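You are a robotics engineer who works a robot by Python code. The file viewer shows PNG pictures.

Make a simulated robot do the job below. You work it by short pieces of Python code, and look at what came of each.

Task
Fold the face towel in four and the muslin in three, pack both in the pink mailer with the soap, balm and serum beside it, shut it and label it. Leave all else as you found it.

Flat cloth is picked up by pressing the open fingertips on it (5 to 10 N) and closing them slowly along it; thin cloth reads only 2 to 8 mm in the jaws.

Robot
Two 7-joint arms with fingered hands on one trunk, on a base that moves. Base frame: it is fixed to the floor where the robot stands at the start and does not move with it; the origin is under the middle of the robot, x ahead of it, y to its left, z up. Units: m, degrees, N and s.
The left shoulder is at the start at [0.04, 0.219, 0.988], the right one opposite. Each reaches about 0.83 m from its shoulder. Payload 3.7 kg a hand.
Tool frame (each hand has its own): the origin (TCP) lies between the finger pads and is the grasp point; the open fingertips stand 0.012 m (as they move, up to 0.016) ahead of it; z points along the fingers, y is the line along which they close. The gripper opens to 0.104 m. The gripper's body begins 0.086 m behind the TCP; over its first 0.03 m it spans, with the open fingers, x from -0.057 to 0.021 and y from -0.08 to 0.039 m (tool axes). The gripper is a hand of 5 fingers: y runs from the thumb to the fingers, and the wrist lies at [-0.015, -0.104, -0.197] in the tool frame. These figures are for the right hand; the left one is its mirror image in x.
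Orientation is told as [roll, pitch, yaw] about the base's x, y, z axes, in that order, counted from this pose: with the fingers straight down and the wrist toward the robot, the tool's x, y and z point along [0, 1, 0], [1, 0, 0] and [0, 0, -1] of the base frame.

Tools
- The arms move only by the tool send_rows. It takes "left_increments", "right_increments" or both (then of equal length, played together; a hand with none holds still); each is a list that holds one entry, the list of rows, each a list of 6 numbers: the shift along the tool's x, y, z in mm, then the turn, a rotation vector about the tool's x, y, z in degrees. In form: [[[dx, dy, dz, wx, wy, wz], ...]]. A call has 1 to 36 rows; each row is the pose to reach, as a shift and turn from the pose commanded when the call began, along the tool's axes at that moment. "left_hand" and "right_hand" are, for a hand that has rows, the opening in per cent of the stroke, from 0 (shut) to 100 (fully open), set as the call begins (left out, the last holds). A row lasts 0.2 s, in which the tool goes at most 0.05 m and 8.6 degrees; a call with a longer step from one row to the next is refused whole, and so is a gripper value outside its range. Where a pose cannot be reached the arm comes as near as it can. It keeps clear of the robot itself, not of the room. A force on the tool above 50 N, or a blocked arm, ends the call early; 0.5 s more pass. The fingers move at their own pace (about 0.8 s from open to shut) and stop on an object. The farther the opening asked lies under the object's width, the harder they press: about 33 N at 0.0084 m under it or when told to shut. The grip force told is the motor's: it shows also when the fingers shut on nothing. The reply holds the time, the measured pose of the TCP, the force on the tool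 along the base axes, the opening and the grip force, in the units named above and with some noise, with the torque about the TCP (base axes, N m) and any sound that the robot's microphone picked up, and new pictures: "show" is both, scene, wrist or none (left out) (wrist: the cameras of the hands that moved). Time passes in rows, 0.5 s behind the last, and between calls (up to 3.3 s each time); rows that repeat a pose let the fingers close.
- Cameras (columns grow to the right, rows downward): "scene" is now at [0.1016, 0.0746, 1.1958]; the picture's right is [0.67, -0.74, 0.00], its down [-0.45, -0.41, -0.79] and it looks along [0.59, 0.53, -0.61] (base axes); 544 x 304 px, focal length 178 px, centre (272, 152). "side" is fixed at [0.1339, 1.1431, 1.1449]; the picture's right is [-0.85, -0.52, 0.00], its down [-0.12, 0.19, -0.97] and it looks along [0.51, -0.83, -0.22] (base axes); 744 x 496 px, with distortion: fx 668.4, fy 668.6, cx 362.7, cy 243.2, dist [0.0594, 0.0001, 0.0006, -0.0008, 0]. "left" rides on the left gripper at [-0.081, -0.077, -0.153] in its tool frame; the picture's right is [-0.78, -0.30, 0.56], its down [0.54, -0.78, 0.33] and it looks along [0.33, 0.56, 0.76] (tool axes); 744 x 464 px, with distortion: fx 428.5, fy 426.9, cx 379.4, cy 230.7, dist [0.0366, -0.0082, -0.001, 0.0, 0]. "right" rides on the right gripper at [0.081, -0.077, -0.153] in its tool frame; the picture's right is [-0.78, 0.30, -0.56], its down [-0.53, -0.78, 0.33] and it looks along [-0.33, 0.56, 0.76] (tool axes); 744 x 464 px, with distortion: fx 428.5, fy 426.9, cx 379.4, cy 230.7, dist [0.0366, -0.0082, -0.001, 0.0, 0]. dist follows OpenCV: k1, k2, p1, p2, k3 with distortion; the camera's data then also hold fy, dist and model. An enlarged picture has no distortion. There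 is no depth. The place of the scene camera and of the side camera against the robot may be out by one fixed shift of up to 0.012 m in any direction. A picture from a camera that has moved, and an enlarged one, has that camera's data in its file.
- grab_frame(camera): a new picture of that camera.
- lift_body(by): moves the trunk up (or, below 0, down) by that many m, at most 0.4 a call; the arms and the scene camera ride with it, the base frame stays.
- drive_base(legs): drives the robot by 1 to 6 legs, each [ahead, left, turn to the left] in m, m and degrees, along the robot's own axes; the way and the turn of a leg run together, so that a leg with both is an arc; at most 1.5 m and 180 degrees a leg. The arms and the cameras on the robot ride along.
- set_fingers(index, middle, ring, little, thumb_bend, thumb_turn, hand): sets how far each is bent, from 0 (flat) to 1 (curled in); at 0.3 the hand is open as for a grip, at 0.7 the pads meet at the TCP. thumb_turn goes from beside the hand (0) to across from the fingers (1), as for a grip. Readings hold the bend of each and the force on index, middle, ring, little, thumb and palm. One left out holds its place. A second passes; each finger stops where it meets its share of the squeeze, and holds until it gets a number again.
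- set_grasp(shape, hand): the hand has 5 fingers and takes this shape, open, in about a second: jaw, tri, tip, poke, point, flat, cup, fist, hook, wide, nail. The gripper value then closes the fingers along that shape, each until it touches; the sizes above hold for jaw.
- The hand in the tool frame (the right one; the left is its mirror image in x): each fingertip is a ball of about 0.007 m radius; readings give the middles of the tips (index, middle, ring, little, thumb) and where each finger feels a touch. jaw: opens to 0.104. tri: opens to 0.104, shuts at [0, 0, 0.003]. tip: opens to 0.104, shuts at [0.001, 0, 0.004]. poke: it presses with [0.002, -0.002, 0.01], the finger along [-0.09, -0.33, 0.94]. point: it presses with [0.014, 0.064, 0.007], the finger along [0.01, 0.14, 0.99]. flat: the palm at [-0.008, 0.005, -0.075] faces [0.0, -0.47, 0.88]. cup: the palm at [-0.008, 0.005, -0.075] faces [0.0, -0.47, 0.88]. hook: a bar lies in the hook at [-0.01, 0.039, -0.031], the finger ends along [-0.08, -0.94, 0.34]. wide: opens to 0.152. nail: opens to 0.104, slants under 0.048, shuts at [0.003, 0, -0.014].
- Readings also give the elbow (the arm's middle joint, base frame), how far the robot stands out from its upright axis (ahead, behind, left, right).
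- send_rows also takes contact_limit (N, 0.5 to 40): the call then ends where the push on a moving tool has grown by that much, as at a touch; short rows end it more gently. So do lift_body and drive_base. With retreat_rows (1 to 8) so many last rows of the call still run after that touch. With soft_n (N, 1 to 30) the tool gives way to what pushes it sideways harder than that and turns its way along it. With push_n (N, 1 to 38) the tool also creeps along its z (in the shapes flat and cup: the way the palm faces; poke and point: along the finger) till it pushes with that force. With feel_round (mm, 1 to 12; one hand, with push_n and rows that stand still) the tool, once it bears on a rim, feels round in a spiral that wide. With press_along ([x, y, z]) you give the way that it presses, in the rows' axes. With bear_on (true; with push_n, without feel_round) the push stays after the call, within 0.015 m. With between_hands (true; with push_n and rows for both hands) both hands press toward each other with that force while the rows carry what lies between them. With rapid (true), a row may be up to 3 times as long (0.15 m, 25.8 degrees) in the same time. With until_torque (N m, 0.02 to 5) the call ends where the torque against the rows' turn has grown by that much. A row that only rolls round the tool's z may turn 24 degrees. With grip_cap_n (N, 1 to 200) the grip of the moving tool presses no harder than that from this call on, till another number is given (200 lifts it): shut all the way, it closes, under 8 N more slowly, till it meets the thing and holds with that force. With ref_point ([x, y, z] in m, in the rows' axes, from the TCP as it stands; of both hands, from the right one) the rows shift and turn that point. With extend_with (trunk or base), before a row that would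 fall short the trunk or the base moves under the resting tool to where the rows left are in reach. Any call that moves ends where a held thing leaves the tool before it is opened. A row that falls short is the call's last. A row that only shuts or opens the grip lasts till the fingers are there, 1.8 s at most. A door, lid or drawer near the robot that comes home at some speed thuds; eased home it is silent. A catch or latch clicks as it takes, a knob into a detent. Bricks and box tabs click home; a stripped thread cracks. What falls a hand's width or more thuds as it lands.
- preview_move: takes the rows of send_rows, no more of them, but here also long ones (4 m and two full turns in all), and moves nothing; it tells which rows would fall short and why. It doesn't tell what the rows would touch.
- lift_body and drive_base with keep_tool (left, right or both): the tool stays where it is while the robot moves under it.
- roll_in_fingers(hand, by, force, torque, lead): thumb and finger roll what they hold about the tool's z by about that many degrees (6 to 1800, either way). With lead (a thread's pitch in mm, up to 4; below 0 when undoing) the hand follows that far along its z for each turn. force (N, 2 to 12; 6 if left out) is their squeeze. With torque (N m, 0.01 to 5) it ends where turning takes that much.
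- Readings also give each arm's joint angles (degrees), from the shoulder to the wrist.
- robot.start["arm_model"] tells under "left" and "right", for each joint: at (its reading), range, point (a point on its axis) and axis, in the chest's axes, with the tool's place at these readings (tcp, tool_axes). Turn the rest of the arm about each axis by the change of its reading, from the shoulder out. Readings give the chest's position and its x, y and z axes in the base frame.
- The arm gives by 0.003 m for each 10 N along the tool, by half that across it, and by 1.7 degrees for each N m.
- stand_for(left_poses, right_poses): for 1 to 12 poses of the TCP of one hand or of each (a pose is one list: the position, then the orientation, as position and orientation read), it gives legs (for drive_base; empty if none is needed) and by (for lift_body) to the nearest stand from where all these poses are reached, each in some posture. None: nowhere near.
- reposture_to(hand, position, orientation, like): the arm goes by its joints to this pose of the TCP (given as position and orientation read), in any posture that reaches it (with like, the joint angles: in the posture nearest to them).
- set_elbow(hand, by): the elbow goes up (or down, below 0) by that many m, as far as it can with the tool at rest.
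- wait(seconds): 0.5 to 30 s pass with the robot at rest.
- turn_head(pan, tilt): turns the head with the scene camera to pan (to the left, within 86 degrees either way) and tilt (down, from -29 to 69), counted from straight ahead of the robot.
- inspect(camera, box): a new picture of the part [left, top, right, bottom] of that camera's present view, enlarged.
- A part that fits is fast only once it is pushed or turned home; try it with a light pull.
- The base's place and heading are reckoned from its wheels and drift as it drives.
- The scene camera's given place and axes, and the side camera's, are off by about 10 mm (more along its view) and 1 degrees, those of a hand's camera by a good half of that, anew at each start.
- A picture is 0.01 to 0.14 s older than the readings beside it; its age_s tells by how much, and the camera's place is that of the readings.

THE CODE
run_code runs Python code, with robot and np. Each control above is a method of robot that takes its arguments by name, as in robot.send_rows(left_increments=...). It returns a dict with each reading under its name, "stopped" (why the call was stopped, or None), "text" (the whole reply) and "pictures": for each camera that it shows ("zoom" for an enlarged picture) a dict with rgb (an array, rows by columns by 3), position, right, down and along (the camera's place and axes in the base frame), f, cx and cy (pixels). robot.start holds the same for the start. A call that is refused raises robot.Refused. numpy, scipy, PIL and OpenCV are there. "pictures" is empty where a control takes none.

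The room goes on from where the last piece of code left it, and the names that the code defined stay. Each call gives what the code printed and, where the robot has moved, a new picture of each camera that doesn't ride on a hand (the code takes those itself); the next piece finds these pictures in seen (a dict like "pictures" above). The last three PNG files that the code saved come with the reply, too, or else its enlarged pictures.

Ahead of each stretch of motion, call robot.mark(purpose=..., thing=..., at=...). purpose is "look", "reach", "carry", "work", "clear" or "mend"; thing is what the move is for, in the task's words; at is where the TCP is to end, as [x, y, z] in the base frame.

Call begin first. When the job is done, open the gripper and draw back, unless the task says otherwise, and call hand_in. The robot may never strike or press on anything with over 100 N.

Request:
begin()

```text
The code runs in /workdir/runs/start0.
clock: 0.0
left_position: [0.4166, 0.4294, 1.0037]
left_orientation: [-0.1, 0.0, 0.1]
left_contact_force: [-0.1, -0.6, -0.3]
left_ft_torque: [0.0, 0.0, 0.02]
left_opening: 0.1039
left_gripper_force: 0.0
left_shape: jaw
left_bend: [0.3, 0.3, 0.3, 0.3, 0.3, 0.97]
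left_finger forces: [0.0, 0.1, 0.0, 0.0, 0.0, 0.1]
left_fingertips: [[-0.0054, 0.0577, 0.0028], [0.011, 0.0588, 0.0037], [0.0278, 0.0596, 0.0], [0.0434, 0.0574, -0.0187], [-0.0004, -0.0588, 0.0023]]
left_joint angles: [68.9, 69.5, -16.2, 103.2, 76.1, -110.2, 19.1]
left_elbow: [0.1522, 0.511, 0.963]
right_position: [0.4249, 0.032, 1.0249]
right_orientation: [-0.1, 0.1, 0.0]
right_contact_force: [0.2, 0.2, -0.2]
right_ft_torque: [0.04, 0.01, -0.03]
right_opening: 0.1036
right_gripper_force: 0.0
right_shape: jaw
right_bend: [0.3, 0.3, 0.3, 0.3, 0.3, 0.97]
right_finger forces: [0.1, 0.0, 0.0, 0.0, 0.0, 0.0]
right_fingertips: [[0.0062, 0.0585, 0.0029], [-0.0106, 0.0599, 0.0045], [-0.0278, 0.0589, 0.0], [-0.0428, 0.0569, -0.0189], [-0.0003, -0.0589, 0.0019]]
right_joint angles: [120.4, 12.8, -78.8, 97.3, -95.2, 100.4, -96.6]
right_elbow: [0.3076, -0.2701, 1.1502]
trunk travel left (down, up): [-0.225, 0.246]
robot x, y, heading: [-0.0018, 0.0002, 0.2]
stands out: [0.501, 0.428, 0.587, 0.327]
chest position: [0.0006, 0.0023, 0.9881]
chest axes: [[1.0, 0.0, -0.001], [0.0, 1.0, -0.002], [0.001, 0.002, 1.0]]
head pan, tilt: [41.9, 37.5]
at 0 s; pictures: scene, side
```

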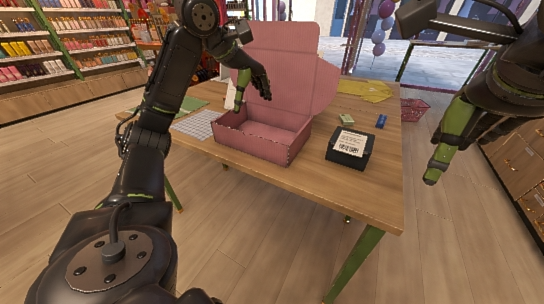

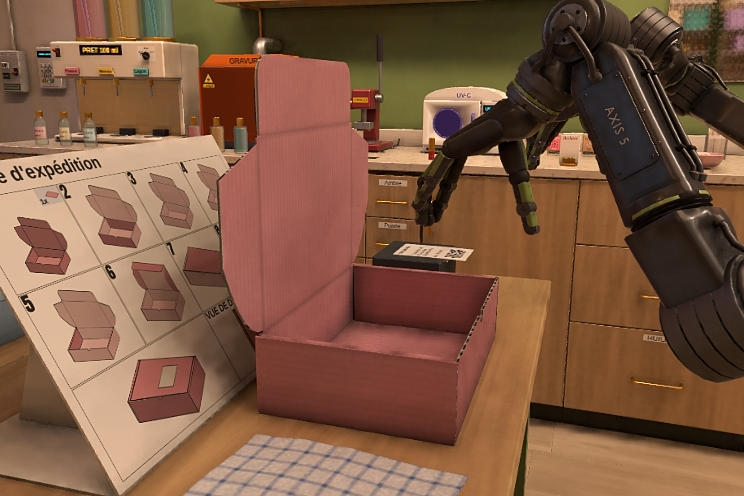

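```python
import cv2, json
from PIL import Image
print(robot.start.keys())
for k,v in robot.start.items():
    if k not in('pictures','text'): print(k, v)
for c,p in robot.start['pictures'].items():
    print(c,{k:v for k,v in p.items() if k!='rgb'})
def save(p,name):
    Image.fromarray(p['rgb'] if isinstance(p,dict) else p).save(name)
r=robot.inspect(camera='side',box=[0,120,280,496]); save(r['pictures']['zoom'],'a.png')
r=robot.inspect(camera='scene',box=[140,20,420,200]); save(r['pictures']['zoom'],'b.png')
r=robot.grab_frame(camera='left'); print(r['pictures'].keys()); save(r['pictures']['left'],'c.png')
```

```text
dict_keys(['stopped', 'text', 'clock', 'left_position', 'left_orientation', 'left_contact_force', 'left_ft_torque', 'left_opening', 'left_gripper_force', 'left_shape', 'left_bend', 'left_finger forces', 'left_fingertips', 'left_joint angles', 'left_elbow', 'right_position', 'right_orientation', 'right_contact_force', 'right_ft_torque', 'right_opening', 'right_gripper_force', 'right_shape', 'right_bend', 'right_finger forces', 'right_fingertips', 'right_joint angles', 'right_elbow', 'trunk travel left (down, up)', 'robot x, y, heading', 'stands out', 'chest position', 'chest axes', 'head pan, tilt', 'pictures', 'arm_model'])
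stopped None
clock 0.0
left_position [0.4166, 0.4294, 1.0037]
left_orientation [-0.1, 0.0, 0.1]
left_contact_force [-0.1, -0.6, -0.3]
left_ft_torque [0.0, 0.0, 0.02]
left_opening 0.1039
left_gripper_force 0.0
left_shape jaw
left_bend [0.3, 0.3, 0.3, 0.3, 0.3, 0.97]
left_finger forces [0.0, 0.1, 0.0, 0.0, 0.0, 0.1]
left_fingertips [[-0.0054, 0.0577, 0.0028], [0.011, 0.0588, 0.0037], [0.0278, 0.0596, 0.0], [0.0434, 0.0574, -0.0187], [-0.0004, -0.0588, 0.0023]]
left_joint angles [68.9, 69.5, -16.2, 103.2, 76.1, -110.2, 19.1]
left_elbow [0.1522, 0.511, 0.963]
right_position [0.4249, 0.032, 1.0249]
right_orientation [-0.1, 0.1, 0.0]
right_contact_force [0.2, 0.2, -0.2]
right_ft_torque [0.04, 0.01, -0.03]
right_opening 0.1036
right_gripper_force 0.0
right_shape jaw
right_bend [0.3, 0.3, 0.3, 0.3, 0.3, 0.97]
right_finger forces [0.1, 0.0, 0.0, 0.0, 0.0, 0.0]
right_fingertips [[0.0062, 0.0585, 0.0029], [-0.0106, 0.0599, 0.0045], [-0.0278, 0.0589, 0.0], [-0.0428, 0.0569, -0.0189], [-0.0003, -0.0589, 0.0019]]
right_joint angles [120.4, 12.8, -78.8, 97.3, -95.2, 100.4, -96.6]
right_elbow [0.3076, -0.2701, 1.1502]
trunk travel left (down, up) [-0.225, 0.246]
robot x, y, heading [-0.0018, 0.0002, 0.2]
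stands out [0.501, 0.428, 0.587, 0.327]
chest position [0.0006, 0.0023, 0.9881]
chest axes [[1.0, 0.0, -0.001], [0.0, 1.0, -0.002], [0.001, 0.002, 1.0]]
head pan, tilt [41.9, 37.5]
arm_model {'left': {'at': [68.87, 69.51, -16.19, 103.16, 76.11, -110.22, 19.13], 'range': [[-66.0, 170.0], [-23.0, 147.0], [-147.0, 147.0], [2.0, 144.0], [-164.0, 164.0], [-115.0, 115.0], [-172.0, 172.0]], 'point': [[0.0391, 0.1486, 0.0009], [0.0391, 0.2171, 0.0011], [0.0701, 0.3063, -0.0107], [0.1544, 0.5124, -0.0222], [0.2103, 0.5011, 0.0548], [0.3097, 0.4394, 0.2159], [0.3428, 0.4396, 0.172]], 'axis': [[0.0, -1.0, -0.002], [0.3596, -0.0019, 0.9331], [-0.3266, -0.937, 0.124], [0.7392, -0.335, -0.5843], [-0.4992, 0.3099, -0.8092], [-0.2615, -0.9442, -0.2003], [-0.6026, -0.0024, 0.798]], 'slides': [False, False, False, False, False, False, False], 'tcp': [0.4143, 0.425, 0.0188], 'tool_axes': [[0.0, 1.0, 0.003], [1.0, 0.0, 0.001], [0.001, 0.003, -1.0]]}, 'right': {'at': [120.44, 12.81, -78.77, 97.31, -95.18, 100.41, -96.56], 'range': [[-66.0, 170.0], [-23.0, 147.0], [-147.0, 147.0], [2.0, 144.0], [-164.0, 164.0], [-115.0, 115.0], [-172.0, 172.0]], 'point': [[0.0391, -0.1526, 0.0003], [0.0391, -0.2211, 0.0002], [0.119, -0.2423, 0.0472], [0.3074, -0.2726, 0.1626], [0.3225, -0.1831, 0.1933], [0.3187, 0.0113, 0.236], [0.3518, 0.0114, 0.1921]], 'axis': [[0.0, -1.0, -0.002], [0.5075, 0.0017, -0.8617], [0.8402, -0.2226, 0.4944], [-0.5349, -0.1915, 0.8229], [-0.0191, 0.9765, 0.2149], [-0.7929, 0.1161, -0.5982], [0.6025, 0.0024, -0.7981]], 'slides': [False, False, False, False, False, False, False], 'tcp': [0.4233, 0.0269, 0.0389], 'tool_axes': [[0.0001, 1.0, 0.0031], [1.0, -0.0001, 0.0009], [0.0009, 0.0031, -1.0]]}}
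scene {'position': array([0.1016, 0.0746, 1.1958]), 'right': array([ 0.6677, -0.7444,  0.0009]), 'down': array([-0.4541, -0.4082, -0.7919]), 'along': array([ 0.5899,  0.5284, -0.6106]), 'f': 178.2, 'cx': 272.0, 'cy': 152.0, 'age_s': 0.027}
right {'position': array([0.3476, 0.1123, 1.1779]), 'right': array([ 0.2973, -0.7748,  0.5579]), 'down': array([-0.7763, -0.5363, -0.3313]), 'along': array([ 0.556 , -0.3347, -0.7609]), 'f': 428.5, 'cx': 379.4, 'cy': 230.7, 'fy': 426.9, 'dist': array([ 0.0366, -0.0082, -0.001 ,  0.    ,  0.    ]), 'model': 'radial', 'age_s': 0.045}
left {'position': array([0.3395, 0.3494, 1.1553]), 'right': array([-0.2977, -0.7765, -0.5554]), 'down': array([-0.7773,  0.5349, -0.3312]), 'along': array([ 0.5542,  0.3331, -0.7628]), 'f': 428.5, 'cx': 379.4, 'cy': 230.7, 'fy': 426.9, 'dist': array([ 0.0366, -0.0082, -0.001 ,  0.    ,  0.    ]), 'model': 'radial', 'age_s': 0.022}
side {'position': array([0.1339, 1.1431, 1.1449]), 'right': array([-0.8529, -0.522 ,  0.    ]), 'down': array([-0.1163,  0.1901, -0.9748]), 'along': array([ 0.5089, -0.8315, -0.2229]), 'f': 668.4, 'cx': 362.7, 'cy': 243.2, 'fy': 668.6, 'dist': array([ 0.0594,  0.0001,  0.0006, -0.0008,  0.    ]), 'model': 'radial', 'age_s': 0.026}
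dict_keys(['left'])
at 0 s; pictures: a.png, b.png, c.png
```

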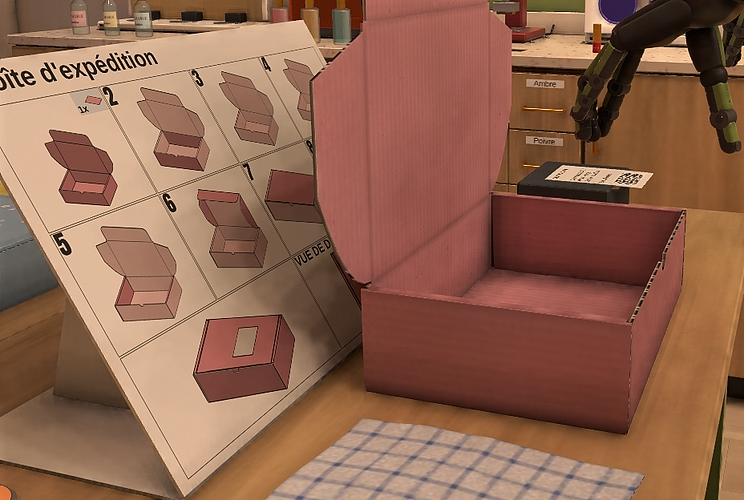

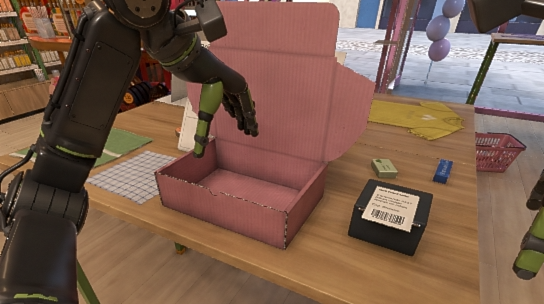

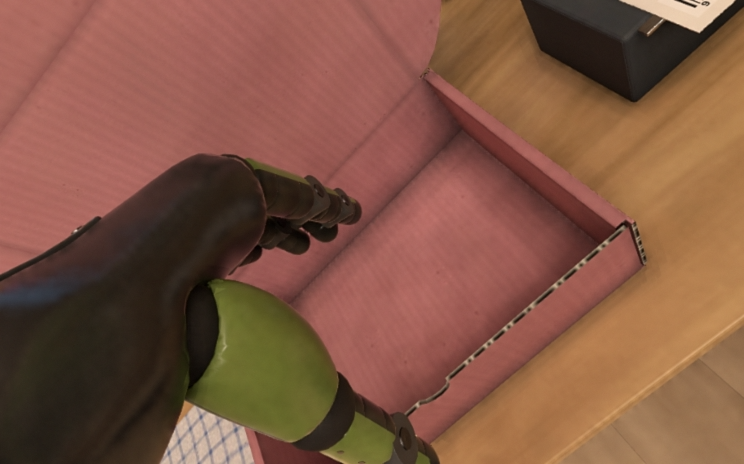

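```python
r=robot.inspect(camera='scene',box=[110,60,240,160]); save(r['pictures']['zoom'],'a.png')
r=robot.inspect(camera='scene',box=[300,65,430,180]); save(r['pictures']['zoom'],'b.png')
r=robot.grab_frame(camera='right'); print(r['pictures'].keys()); save(r['pictures']['right'],'c.png')
print({k:v for k,v in r['pictures']['right'].items() if k!='rgb'})
```

```text
dict_keys(['right'])
{'position': array([0.3476, 0.1123, 1.1779]), 'right': array([ 0.2973, -0.7748,  0.5579]), 'down': array([-0.7763, -0.5363, -0.3313]), 'along': array([ 0.556 , -0.3347, -0.7609]), 'f': 428.5, 'cx': 379.4, 'cy': 230.7, 'fy': 426.9, 'dist': array([ 0.0366, -0.0082, -0.001 ,  0.    ,  0.    ]), 'model': 'radial', 'age_s': 0.045}
at 0 s; pictures: a.png, b.png, c.png
```

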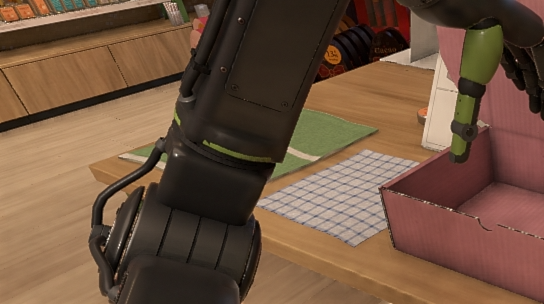

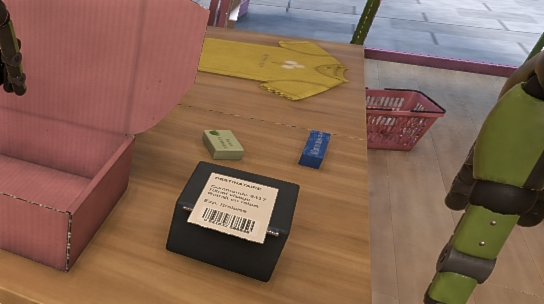

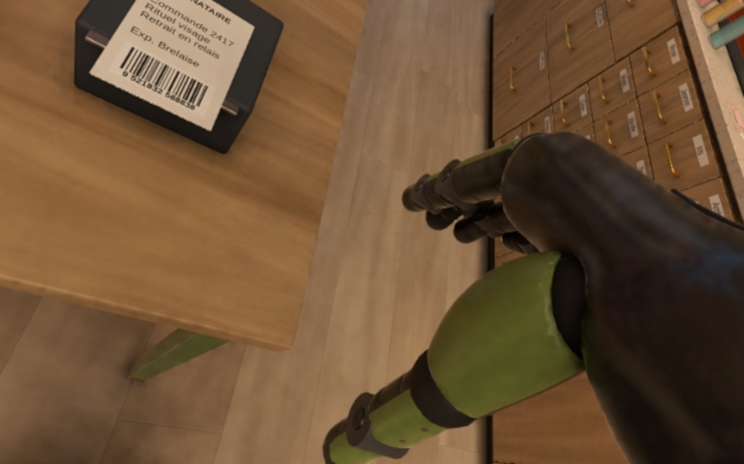

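```python
r=robot.inspect(camera='side',box=[0,170,140,290]); save(r['pictures']['zoom'],'a.png')
r=robot.inspect(camera='side',box=[110,230,270,430]); save(r['pictures']['zoom'],'b.png')
r=robot.inspect(camera='side',box=[200,40,520,460]); save(r['pictures']['zoom'],'c.png')
print({k:v for k,v in r['pictures']['zoom'].items() if k!='rgb'})
```

```text
{'position': array([0.1339, 1.1431, 1.1449]), 'right': array([-0.8529, -0.522 ,  0.    ]), 'down': array([-0.1163,  0.1901, -0.9748]), 'along': array([ 0.5089, -0.8315, -0.2229]), 'f': 801.0, 'cx': 375.0, 'cy': 242.2, 'age_s': 0.026}
at 0 s; pictures: a.png, b.png, c.png
```

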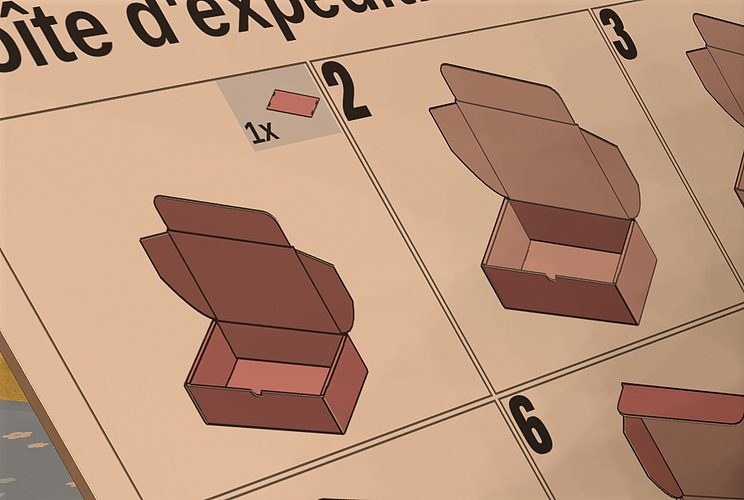

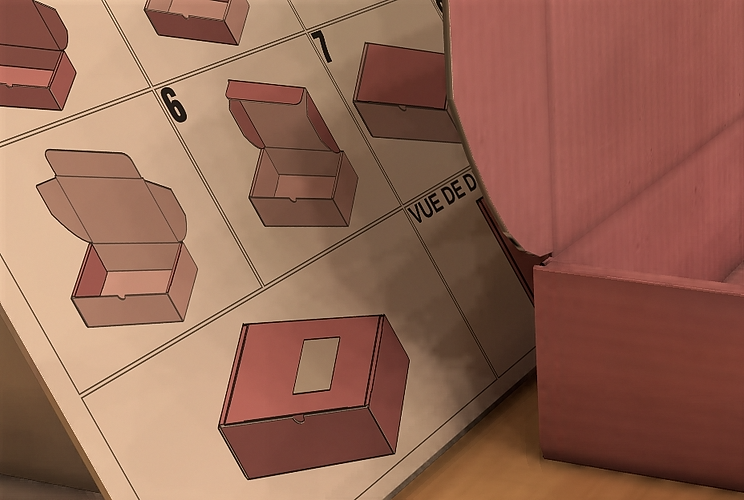

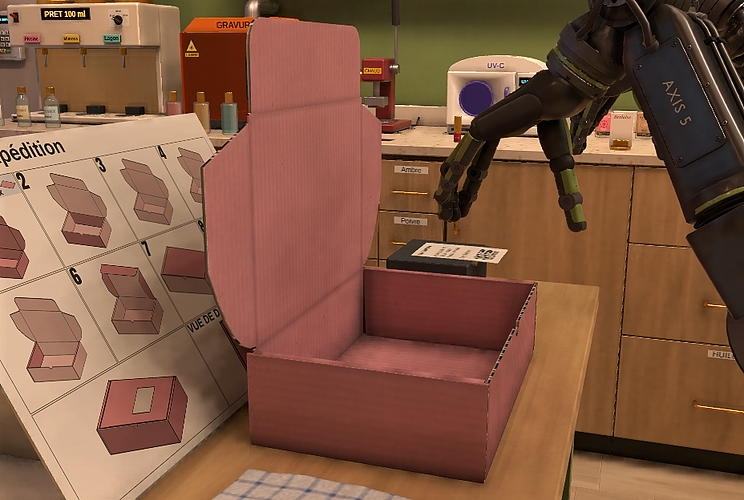

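```python
from scipy.spatial.transform import Rotation as Rot
np.set_printoptions(precision=4,suppress=True,linewidth=160)
def ray(p,u,v):
    f=p['f'];fy=p.get('fy',f)
    if p.get('dist') is not None:
        K=np.array([[f,0,p['cx']],[0,fy,p['cy']],[0,0,1]])
        x,y=cv2.undistortPoints(np.array([[[u,v]]],float),K,np.array(p['dist'],float))[0,0]
    else: x,y=(u-p['cx'])/f,(v-p['cy'])/fy
    d=np.array(p['along'])+x*np.array(p['right'])+y*np.array(p['down'])
    return np.array(p['position'],float),d/np.linalg.norm(d)
def onz(p,u,v,z):
    o,d=ray(p,u,v); return o+d*(z-o[2])/d[2]
def onplane(p,u,v,P0,n):
    o,d=ray(p,u,v); n=np.array(n,float); return o+d*((np.array(P0)-o)@n)/(d@n)
def tri(*obs):
    A=np.zeros((3,3));b=np.zeros(3);R=[]
    for p,u,v in obs:
        o,d=ray(p,u,v);M=np.eye(3)-np.outer(d,d);A+=M;b+=M@o;R.append((o,M))
    X=np.linalg.solve(A,b)
    return X,np.array([np.linalg.norm(M@(X-o)) for o,M in R])
def proj(p,X):
    X=np.atleast_2d(X)-np.array(p['position'])
    x=X@p['right']/(X@p['along']);y=X@p['down']/(X@p['along'])
    if p.get('dist') is not None:
        k1,k2,p1,p2,k3=p['dist'];r2=x*x+y*y;s=1+k1*r2+k2*r2**2+k3*r2**3
        x,y=x*s+2*p1*x*y+p2*(r2+2*x*x),y*s+p1*(r2+2*y*y)+2*p2*x*y
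    return np.c_[p['f']*x+p['cx'],p.get('fy',p['f'])*y+p['cy']]
def crop(p,box,name,s=3,grid=True):
    im=p['rgb'] if isinstance(p,dict) else p
    l,t,r,b=box
    c=cv2.resize(np.ascontiguousarray(im[t:b,l:r]),None,fx=s,fy=s,interpolation=cv2.INTER_CUBIC)
    if grid:
        st=10 if (r-l)<=150 else (20 if (r-l)<=320 else 50)
        for x in range((l//st+1)*st,r,st):
            X=int((x-l+.5)*s); cv2.line(c,(X,0),(X,8),(255,255,0),1); cv2.putText(c,str(x),(X-12,20),0,.35,(255,255,0),1)
        for y in range((t//st+1)*st,b,st):
            Y=int((y-t+.5)*s); cv2.line(c,(0,Y),(8,Y),(255,255,0),1); cv2.putText(c,str(y),(10,Y+4),0,.35,(255,255,0),1)
    Image.fromarray(c).save(name)
def zoom(cam,box,name=None):
    p=robot.inspect(camera=cam,box=box)['pictures']['zoom']
    if name: save(p,name)
    return p
def grab(cam,name=None):
    p=robot.grab_frame(camera=cam)['pictures'][cam]
    if name: save(p,name)
    return p
S0=robot.start['pictures']
sc,sd,L,R=S0['scene'],S0['side'],S0['left'],S0['right']
print('table corner',tri((sc,402,231),(R,293,346),(sd,551,281)))
print('box front right top',tri((sc,289,146),(L,633,222),(sd,498,277)))
print('box front right bot',tri((sc,288,168),(L,644,265),(sd,495,341)))
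print('box back right top',tri((sc,311,118),(L,428,72),(sd,354,264)))
print('box front left top',tri((sc,210,121),(sd,458,362)))
print('box front left bot',tri((sc,214,141),(sd,455,445)))
print('printer',tri((sc,364,171),(R,224,154)), tri((sc,325,159),(L,634,102),(R,75,85)))
```

```text
table corner (array([ 0.4505, -0.0064,  0.8153]), array([0.0037, 0.0057, 0.0039]))
box front right top (array([0.433, 0.314, 0.902]), array([0.0052, 0.0045, 0.0032]))
box front right bot (array([0.4348, 0.315 , 0.8135]), array([0.0076, 0.0049, 0.0055]))
box back right top (array([0.6284, 0.3623, 0.9025]), array([0.0037, 0.0044, 0.0019]))
box front left top (array([0.3657, 0.601 , 0.9023]), array([0.0049, 0.0049]))
box front left bot (array([0.3647, 0.6043, 0.8193]), array([0.0043, 0.0043]))
printer (array([0.5795, 0.1285, 0.8213]), array([0.0003, 0.0003])) (array([0.5594, 0.249 , 0.8105]), array([0.0034, 0.0064, 0.0031]))
at 0 s; pictures: none, as the robot has not moved
```

```python
ZT=0.815
def ortho(ps,x0,x1,y0,y1,z,res=0.001,name=None,step=0.05):
    # image: up = +x, left = +y
    xs=np.arange(x1,x0,-res);ys=np.arange(y1,y0,-res)
    X,Y=np.meshgrid(xs,ys,indexing='ij')
    P=np.stack([X.ravel(),Y.ravel(),np.full(X.size,z)],1)
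    out=np.zeros(X.shape+(3,),np.uint8)
    if isinstance(ps,dict): ps=[ps]
    for p in ps:
        uv=proj(p,P).astype(np.float32)
        front=((P-p['position'])@p['along']>0.02).reshape(X.shape)
        mu,mv=uv[:,0].reshape(X.shape),uv[:,1].reshape(X.shape)
        h,w=p['rgb'].shape[:2]
        im=cv2.remap(np.ascontiguousarray(p['rgb']),mu,mv,cv2.INTER_CUBIC)
        m=front&(mu>=1)&(mu<w-2)&(mv>=1)&(mv<h-2)
        out[m]=im[m]
    raw=out.copy()
    if step:
        ov=out.copy()
        for x in np.arange(np.ceil(x0/step)*step,x1,step):
            r=int(round((x1-x)/res)); cv2.line(ov,(0,r),(out.shape[1],r),(255,255,255),1)
        for y in np.arange(np.ceil(y0/step)*step,y1,step):
            c=int(round((y1-y)/res)); cv2.line(ov,(c,0),(c,out.shape[0]),(255,255,255),1)
        out=cv2.addWeighted(out,.8,ov,.2,0)
        for x in np.arange(np.ceil(x0/step)*step,x1,step):
            r=int(round((x1-x)/res)); cv2.putText(out,'%.2f'%x,(2,r-2),0,.38,(255,255,0),1)
        for y in np.arange(np.ceil(y0/step)*step,y1,step):
            c=int(round((y1-y)/res)); cv2.putText(out,'%.2f'%y,(c-14,11),0,.38,(255,255,0),1)
    if name: Image.fromarray(out).save(name)
    return raw
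def tiles(cam,box,nx,ny):
    l,t,r,b=box;o=[]
    for i in range(nx):
        for j in range(ny):
            o.append(zoom(cam,[int(max(l,l+(r-l)*i/nx-3)),int(max(t,t+(b-t)*j/ny-3)),int(min(r,l+(r-l)*(i+1)/nx+3)),int(min(b,t+(b-t)*(j+1)/ny+3))]))
    return o
T0=tiles('scene',[100,60,420,240],3,3)
ortho([sc]+T0,0.1,1.5,-0.1,1.5,ZT,0.0015,'a.png',0.1)
ortho([sd],0.1,1.0,-0.1,1.0,ZT,0.0012,'b.png',0.1)
save(zoom('side',[0,330,300,496]),'c.png')
```

```text
at 0 s; pictures: a.png, b.png, c.png
```

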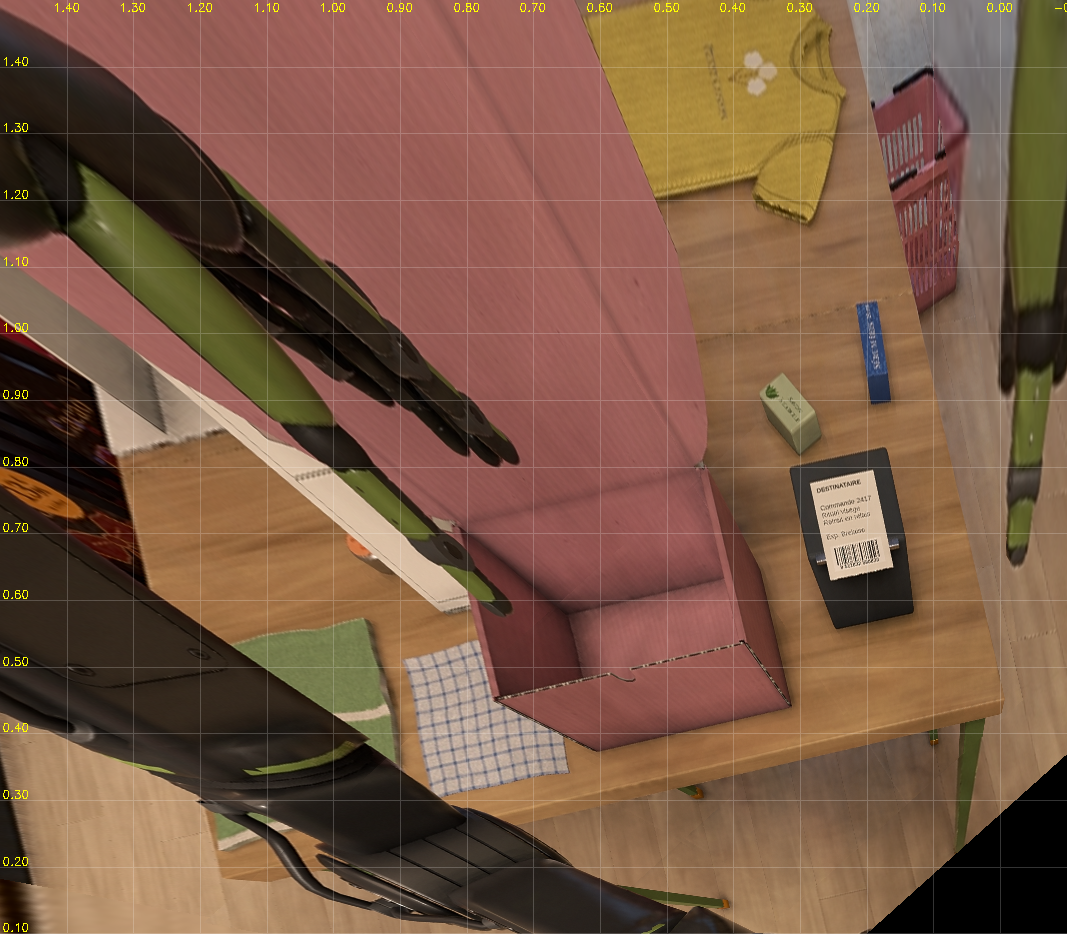

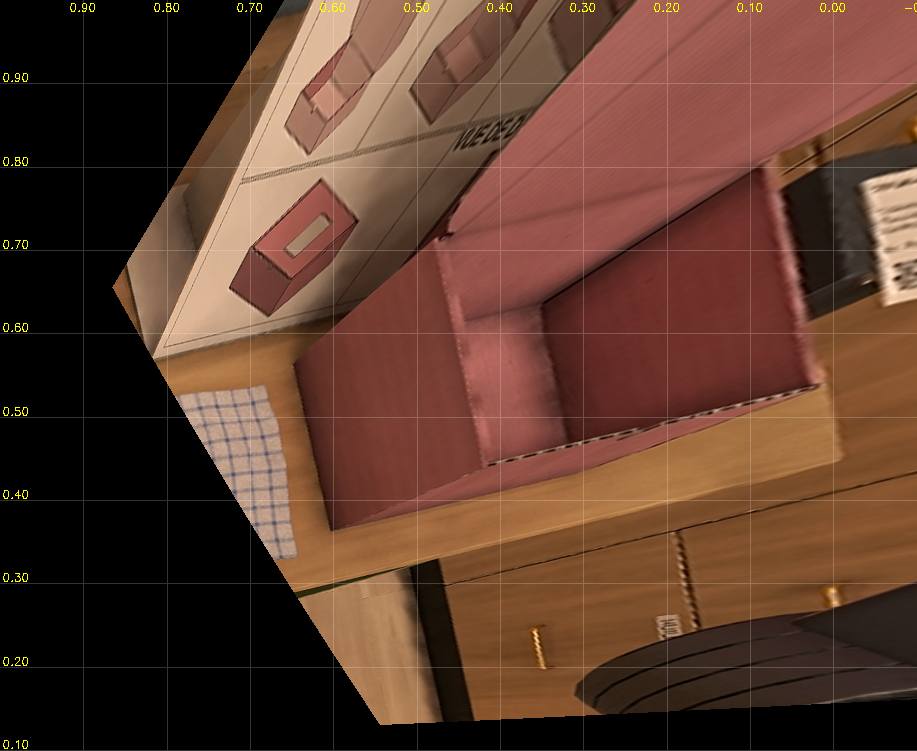

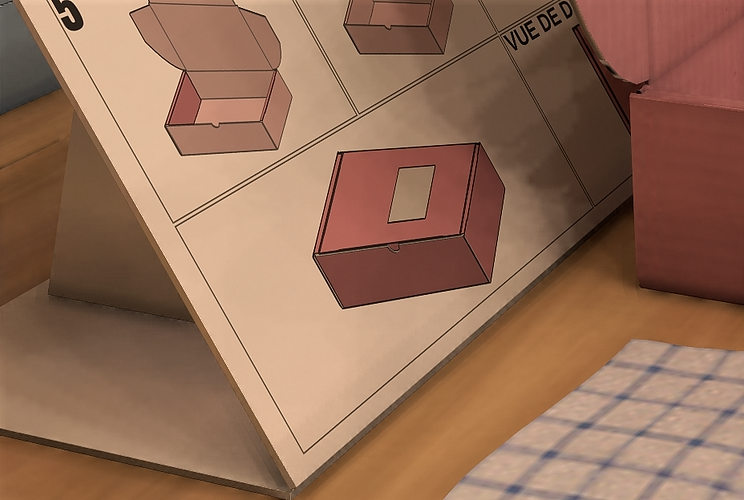

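```python
robot.mark(purpose='look',thing='the way to the face towel',at=[0.4166,0.4294,1.0037])
r=robot.turn_head(pan=85,tilt=42)
print(r['text'])
p=r['pictures']['scene']
crop(p,[0,0,544,304],'a.png',2)
ortho([p],-1.0,1.0,-0.2,2.2,0.0,0.0025,'b.png',0.2)
```

```text
clock: 1.5
left_position: [0.4163, 0.4294, 1.0039]
left_orientation: [-0.1, 0.0, 0.1]
left_contact_force: [-0.4, -0.2, 0.1]
left_ft_torque: [0.0, -0.02, 0.02]
left_opening: 0.1039
left_gripper_force: 0.0
left_shape: jaw
left_bend: [0.3, 0.3, 0.3, 0.3, 0.3, 0.97]
left_finger forces: [0.1, 0.1, 0.0, 0.1, 0.0, 0.0]
left_fingertips: [[-0.0054, 0.0577, 0.0028], [0.011, 0.0588, 0.0037], [0.0278, 0.0596, 0.0], [0.0434, 0.0574, -0.0187], [-0.0004, -0.0588, 0.0023]]
left_joint angles: [68.9, 69.5, -16.2, 103.1, 76.2, -110.3, 19.1]
left_elbow: [0.1522, 0.511, 0.963]
right_position: [0.4247, 0.0318, 1.025]
right_orientation: [-0.1, 0.1, 0.0]
right_contact_force: [0.3, 0.6, 0.5]
right_ft_torque: [0.0, -0.03, -0.01]
right_opening: 0.1036
right_gripper_force: 0.1
right_shape: jaw
right_bend: [0.3, 0.3, 0.3, 0.3, 0.3, 0.97]
right_finger forces: [0.1, 0.0, 0.0, 0.0, 0.1, 0.1]
right_fingertips: [[0.0062, 0.0585, 0.0029], [-0.0106, 0.0599, 0.0045], [-0.0278, 0.0589, 0.0], [-0.0428, 0.0569, -0.0189], [-0.0003, -0.0589, 0.0019]]
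right_joint angles: [120.5, 12.8, -78.8, 97.3, -95.1, 100.5, -96.6]
right_elbow: [0.3078, -0.2713, 1.1513]
trunk travel left (down, up): [-0.225, 0.246]
robot x, y, heading: [-0.0018, 0.0002, 0.2]
stands out: [0.501, 0.428, 0.587, 0.327]
chest position: [0.0006, 0.0023, 0.9881]
chest axes: [[1.0, 0.0, -0.0009], [0.0, 1.0, -0.002], [0.0009, 0.002, 1.0]]
head pan, tilt: [84.9, 41.9]
at 2 s; pictures: scene, side, a.png, b.png
```

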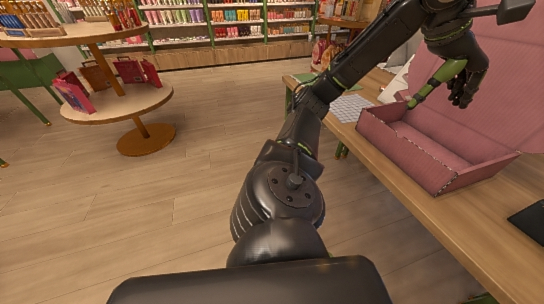

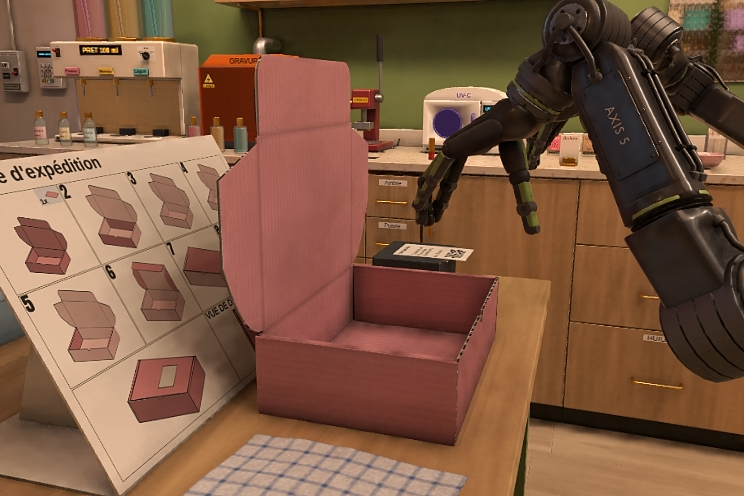

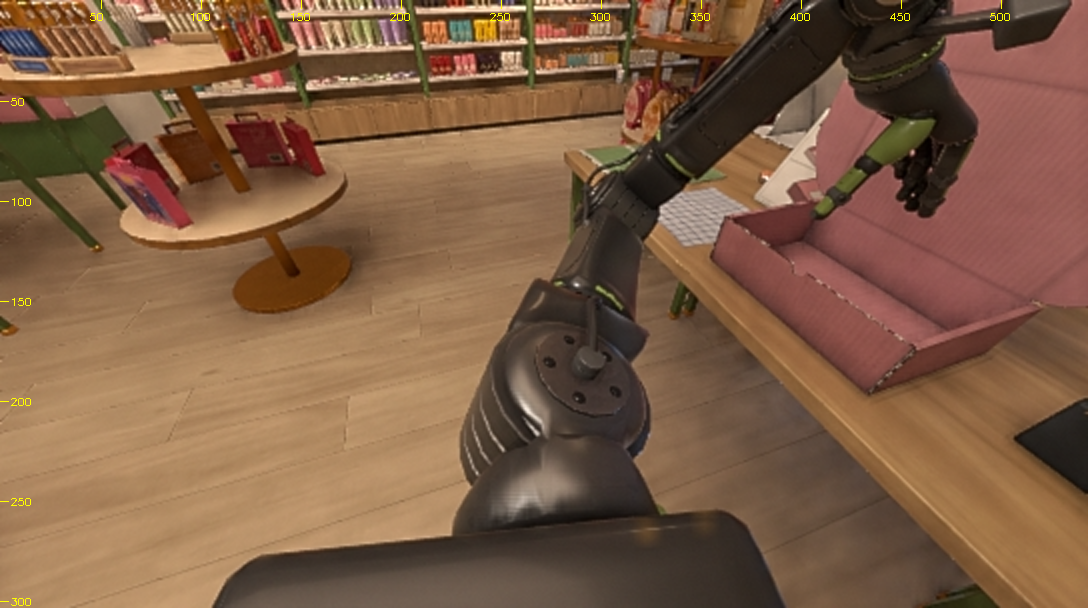

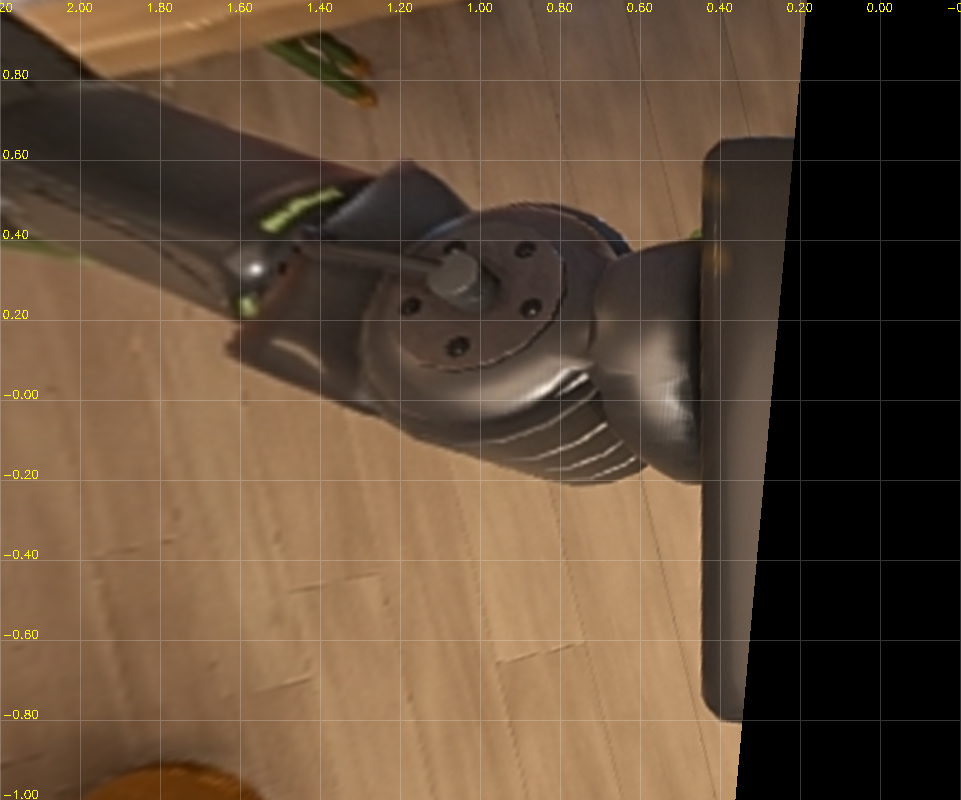

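```python
from scipy.optimize import least_squares
AM=robot.start['arm_model']
R0=np.array([[0,1,0],[1,0,0],[0,0,-1.]]).T   # columns: tool x,y,z
def ori2R(o): return Rot.from_euler('xyz',o,degrees=True).as_matrix()@R0
def R2ori(Rm): return Rot.from_matrix(Rm@R0.T).as_euler('xyz',degrees=True)
def rv(ax,deg): 
    ax=np.array(ax,float); return Rot.from_rotvec(ax/np.linalg.norm(ax)*np.radians(deg)).as_matrix()
def _rod(a,th):
    K=np.array([[0,-a[2],a[1]],[a[2],0,-a[0]],[-a[1],a[0],0]]);return np.eye(3)+np.sin(th)*K+(1-np.cos(th))*K@K
for h in AM:
    m=AM[h]; m['_ax']=[np.array(a)/np.linalg.norm(a) for a in m['axis']]; m['_pt']=[np.array(p) for p in m['point']]
def fk(h,q,full=False):
    m=AM[h];Rm=np.eye(3);t=np.zeros(3);pts=[];axs=[]
    for i in range(7):
        p=m['_pt'][i];a=m['_ax'][i]
        pts.append(Rm@p+t);axs.append(Rm@a)
        Ri=_rod(a,np.radians(q[i]-m['at'][i]))
        t=t+Rm@(p-Ri@p);Rm=Rm@Ri
    P=Rm@np.array(m['tcp'])+t;Rt=Rm@np.array(m['tool_axes']).T
    return (P,Rt,np.array(pts),np.array(axs)) if full else (P,Rt)
def ik(h,P,Rt,q0,it=60,mid=0.05):
    m=AM[h];lo,hi=np.array(m['range']).T;q=np.array(q0,float)
    c=(lo+hi)/2;w=(hi-lo)/2
    for k in range(it):
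        p,Rm,pts,axs=fk(h,q,True)
        e=np.r_[P-p,0.3*Rot.from_matrix(Rt@Rm.T).as_rotvec()]
        J=np.r_[np.cross(axs,p-pts).T,0.3*axs.T]
        Ji=J.T@np.linalg.inv(J@J.T+1e-4*np.eye(6))
        g=-((q-c)/w)**5*mid*(k<it-10)
        dq=Ji@e+(np.eye(7)-Ji@J)@g
        n=np.abs(dq).max()
        if n>0.3:dq*=0.3/n
        q=np.clip(q+np.degrees(dq),lo+1,hi-1)
    p,Rm,pts,axs=fk(h,q,True)
    return q,np.linalg.norm(P-p),np.degrees(Rot.from_matrix(Rt@Rm.T).magnitude()),pts
ql=robot.start['left_joint angles'];qr=robot.start['right_joint angles']
for dz in(0.1,0.2,0.24):
  print('dz',dz)
  for x in(0.38,0.45,0.6,0.7,0.78):
    for pitch in (0,-30,30):
        q,e,a,pts=ik('left',np.array([x,0.13,ZT+0.01-0.988-dz]),ori2R([0,pitch,0]),ql)
        print(x,pitch,np.round(q),round(e,3),round(a,1),'elbow',np.round(pts[3]+[0,0,0.988+dz],2))
print(onz(p,146,139,0), onz(p,286,80,ZT))
```

```text
dz 0.1
0.38 0 [  50.   44.  -64.  138.   30. -101.   75.] 0.0 0.0 elbow [0.23 0.42 0.94]
0.38 -30 [ 12.  39. -54. 143. -27. -85.  62.] 0.014 2.1 elbow [0.1  0.41 0.84]
0.38 30 [ 69.  41. -72. 116.  70. -97.  70.] 0.0 0.0 elbow [0.28 0.41 1.  ]
0.45 0 [ 52.  40. -60. 124.  32. -94.  66.] 0.0 0.0 elbow [0.24 0.41 0.94]
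0.45 -30 [ 20.  37. -50. 134. -17. -80.  60.] 0.0 0.0 elbow [0.14 0.4  0.85]
0.45 30 [ 70.  35. -70.  99.  69. -97.  59.] 0.0 0.0 elbow [0.29 0.38 1.  ]
0.6 0 [ 59.  26. -55.  88.  33. -81.  46.] 0.0 0.0 elbow [0.29 0.34 0.95]
0.6 -30 [ 36.  28. -46. 104.  -6. -64.  55.] 0.0 0.0 elbow [0.22 0.35 0.87]
0.6 30 [ 75.  13. -61.  47.  58. -92.  28.] 0.0 0.0 elbow [0.34 0.27 1.02]
0.7 0 [ 68.  13. -52.  52.  34. -68.  31.] 0.0 0.0 elbow [0.33 0.27 0.98]
0.7 -30 [ 48.  19. -46.  78.  -1. -51.  50.] 0.0 0.0 elbow [0.27 0.31 0.89]
0.7 30 [ 80.   2. -55.  21.  48. -84.  15.] 0.059 4.0 elbow [0.35 0.21 1.05]
0.78 0 [ 82.  -6. -59.   3.  49. -47.  12.] 0.034 1.7 elbow [0.35 0.17 1.06]
0.78 -30 [ 60.   9. -46.  47.   2. -35.  45.] 0.0 0.0 elbow [0.32 0.25 0.94]
0.78 30 [ 80.   2. -55.  20.  45. -82.  14.] 0.131 8.9 elbow [0.35 0.21 1.05]
dz 0.2
0.38 0 [ 25.  39. -56. 129.  10. -89.  64.] 0.0 0.0 elbow [0.16 0.41 0.96]
0.38 -30 [ -5.  36. -49. 129. -41. -65.  69.] 0.0 0.0 elbow [0.03 0.39 0.92]
0.38 30 [ 49.  38. -66. 110.  53. -93.  63.] 0.0 0.0 elbow [0.24 0.4  1.02]
0.45 0 [ 32.  36. -54. 116.  16. -84.  59.] 0.0 0.0 elbow [0.19 0.39 0.97]
0.45 -30 [  6.  32. -46. 120. -31. -61.  65.] 0.0 0.0 elbow [0.08 0.37 0.92]
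0.45 30 [ 53.  32. -64.  93.  54. -91.  53.] 0.0 0.0 elbow [0.27 0.37 1.03]
0.6 0 [ 47.  23. -52.  81.  24. -70.  44.] 0.0 0.0 elbow [0.27 0.33 1.  ]
0.6 -30 [ 26.  23. -43.  92. -18. -49.  58.] 0.0 0.0 elbow [0.18 0.33 0.93]
0.6 30 [ 66.   8. -57.  37.  50. -81.  23.] 0.0 0.0 elbow [0.33 0.25 1.07]
0.7 0 [ 61.   8. -51.  41.  30. -54.  29.] 0.0 0.0 elbow [0.32 0.25 1.05]
0.7 -30 [ 40.  14. -42.  65. -15. -37.  55.] 0.0 0.0 elbow [0.25 0.28 0.96]
0.7 30 [ 71.   1. -56.  20.  47. -75.  16.] 0.074 4.6 elbow [0.34 0.21 1.1 ]
0.78 0 [ 72.  -6. -69.   3.  54. -37.  16.] 0.058 2.1 elbow [0.34 0.17 1.1 ]
0.78 -30 [ 59.  -1. -38.  19. -25. -15.  62.] 0.0 0.0 elbow [0.32 0.2  1.04]
0.78 30 [ 72.   2. -57.  20.  43. -74.  15.] 0.145 9.1 elbow [0.34 0.21 1.1 ]
dz 0.24
0.38 0 [ 18.  37. -54. 124.   4. -83.  62.] 0.0 0.0 elbow [0.13 0.4  0.98]
0.38 -30 [-10.  31. -44. 122. -46. -56.  71.] 0.0 0.0 elbow [0.   0.37 0.95]
0.38 30 [ 42.  36. -64. 106.  47. -91.  59.] 0.0 0.0 elbow [0.23 0.39 1.04]
0.45 0 [ 27.  34. -53. 112.  11. -78.  57.] 0.0 0.0 elbow [0.17 0.38 0.99]
0.45 -30 [  2.  29. -44. 113. -37. -54.  68.] 0.0 0.0 elbow [0.06 0.36 0.95]
0.45 30 [ 48.  30. -62.  89.  49. -88.  50.] 0.0 0.0 elbow [0.26 0.36 1.05]
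0.6 0 [ 44.  21. -52.  76.  21. -65.  44.] 0.0 0.0 elbow [0.26 0.32 1.02]
0.6 -30 [ 23.  20. -41.  86. -24. -43.  61.] 0.0 0.0 elbow [0.17 0.31 0.96]
0.6 30 [ 65.   4. -55.  28.  48. -75.  19.] 0.0 0.0 elbow [0.33 0.22 1.1 ]
0.7 0 [ 60.   5. -51.  31.  29. -47.  27.] 0.0 0.0 elbow [0.32 0.23 1.08]
0.7 -30 [ 38.  10. -39.  57. -22. -30.  59.] 0.0 0.0 elbow [0.25 0.26 0.99]
0.7 30 [ 73.  -6. -56.   3.  48. -66.   9.] 0.081 4.9 elbow [0.34 0.17 1.15]
0.78 0 [ 68.  -6. -76.   3.  59. -33.  18.] 0.073 2.2 elbow [0.33 0.17 1.12]
0.78 -30 [ 59.  -5. -30.   8. -69.  -8.  98.] 0.014 0.2 elbow [0.32 0.18 1.08]
0.78 30 [ 69.   2. -58.  21.  43. -70.  16.] 0.152 9.2 elbow [0.34 0.21 1.12]
[-1.1947  1.7503  0.    ] [0.1999 1.1166 0.815 ]
at 2 s; pictures: none, as the robot has not moved
```

```python
robot.mark(purpose='reach',thing='face towel',at=[0.4166,0.4294,1.16])
r=robot.lift_body(by=0.16)
r=robot.turn_head(pan=0,tilt=55)
print(r['text'])
p=r['pictures']['scene']
crop(p,[0,0,544,304],'a.png',2)
print('legs',onz(sc,325,303,0),onz(sc,181,210,0))
ortho([p],-0.1,1.2,-0.7,1.0,0.0,0.002,'b.png',0.1)
```

```text
clock: 6.0
left_position: [0.4163, 0.4307, 1.1635]
left_orientation: [-0.1, 0.0, 0.1]
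left_contact_force: [0.1, -0.1, 0.6]
left_ft_torque: [0.03, 0.0, 0.02]
left_opening: 0.1039
left_gripper_force: 0.1
left_shape: jaw
left_bend: [0.3, 0.3, 0.3, 0.3, 0.3, 0.97]
left_finger forces: [0.1, 0.0, 0.0, 0.0, 0.1, 0.0]
left_fingertips: [[-0.0054, 0.0577, 0.0028], [0.011, 0.0588, 0.0037], [0.0278, 0.0596, 0.0], [0.0434, 0.0574, -0.0187], [-0.0004, -0.0588, 0.0023]]
left_joint angles: [69.0, 69.6, -16.3, 103.1, 76.3, -110.3, 19.2]
left_elbow: [0.1567, 0.5157, 1.1226]
right_position: [0.4254, 0.03, 1.1841]
right_orientation: [-0.1, 0.1, 0.0]
right_contact_force: [-0.2, -0.6, 0.0]
right_ft_torque: [-0.05, 0.01, 0.0]
right_opening: 0.1036
right_gripper_force: 0.1
right_shape: jaw
right_bend: [0.3, 0.3, 0.3, 0.3, 0.3, 0.97]
right_finger forces: [0.0, 0.0, 0.0, 0.0, 0.1, 0.0]
right_fingertips: [[0.0062, 0.0585, 0.0029], [-0.0106, 0.0599, 0.0045], [-0.0278, 0.0589, 0.0], [-0.0428, 0.0569, -0.0189], [-0.0003, -0.0589, 0.0019]]
right_joint angles: [120.5, 12.8, -78.7, 97.4, -95.0, 100.5, -96.6]
right_elbow: [0.3104, -0.2692, 1.3076]
trunk travel left (down, up): [-0.385, 0.086]
robot x, y, heading: [-0.0018, 0.0002, 0.2]
stands out: [0.501, 0.354, 0.588, 0.327]
chest position: [0.0015, 0.003, 1.1473]
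chest axes: [[1.0, 0.0, -0.0016], [0.0, 1.0, -0.002], [0.0016, 0.002, 1.0]]
head pan, tilt: [0.1, 55.0]
legs [0.4783 0.0383 0.    ] [0.2408 1.1422 0.    ]
at 6 s; pictures: scene, side, a.png, b.png
```

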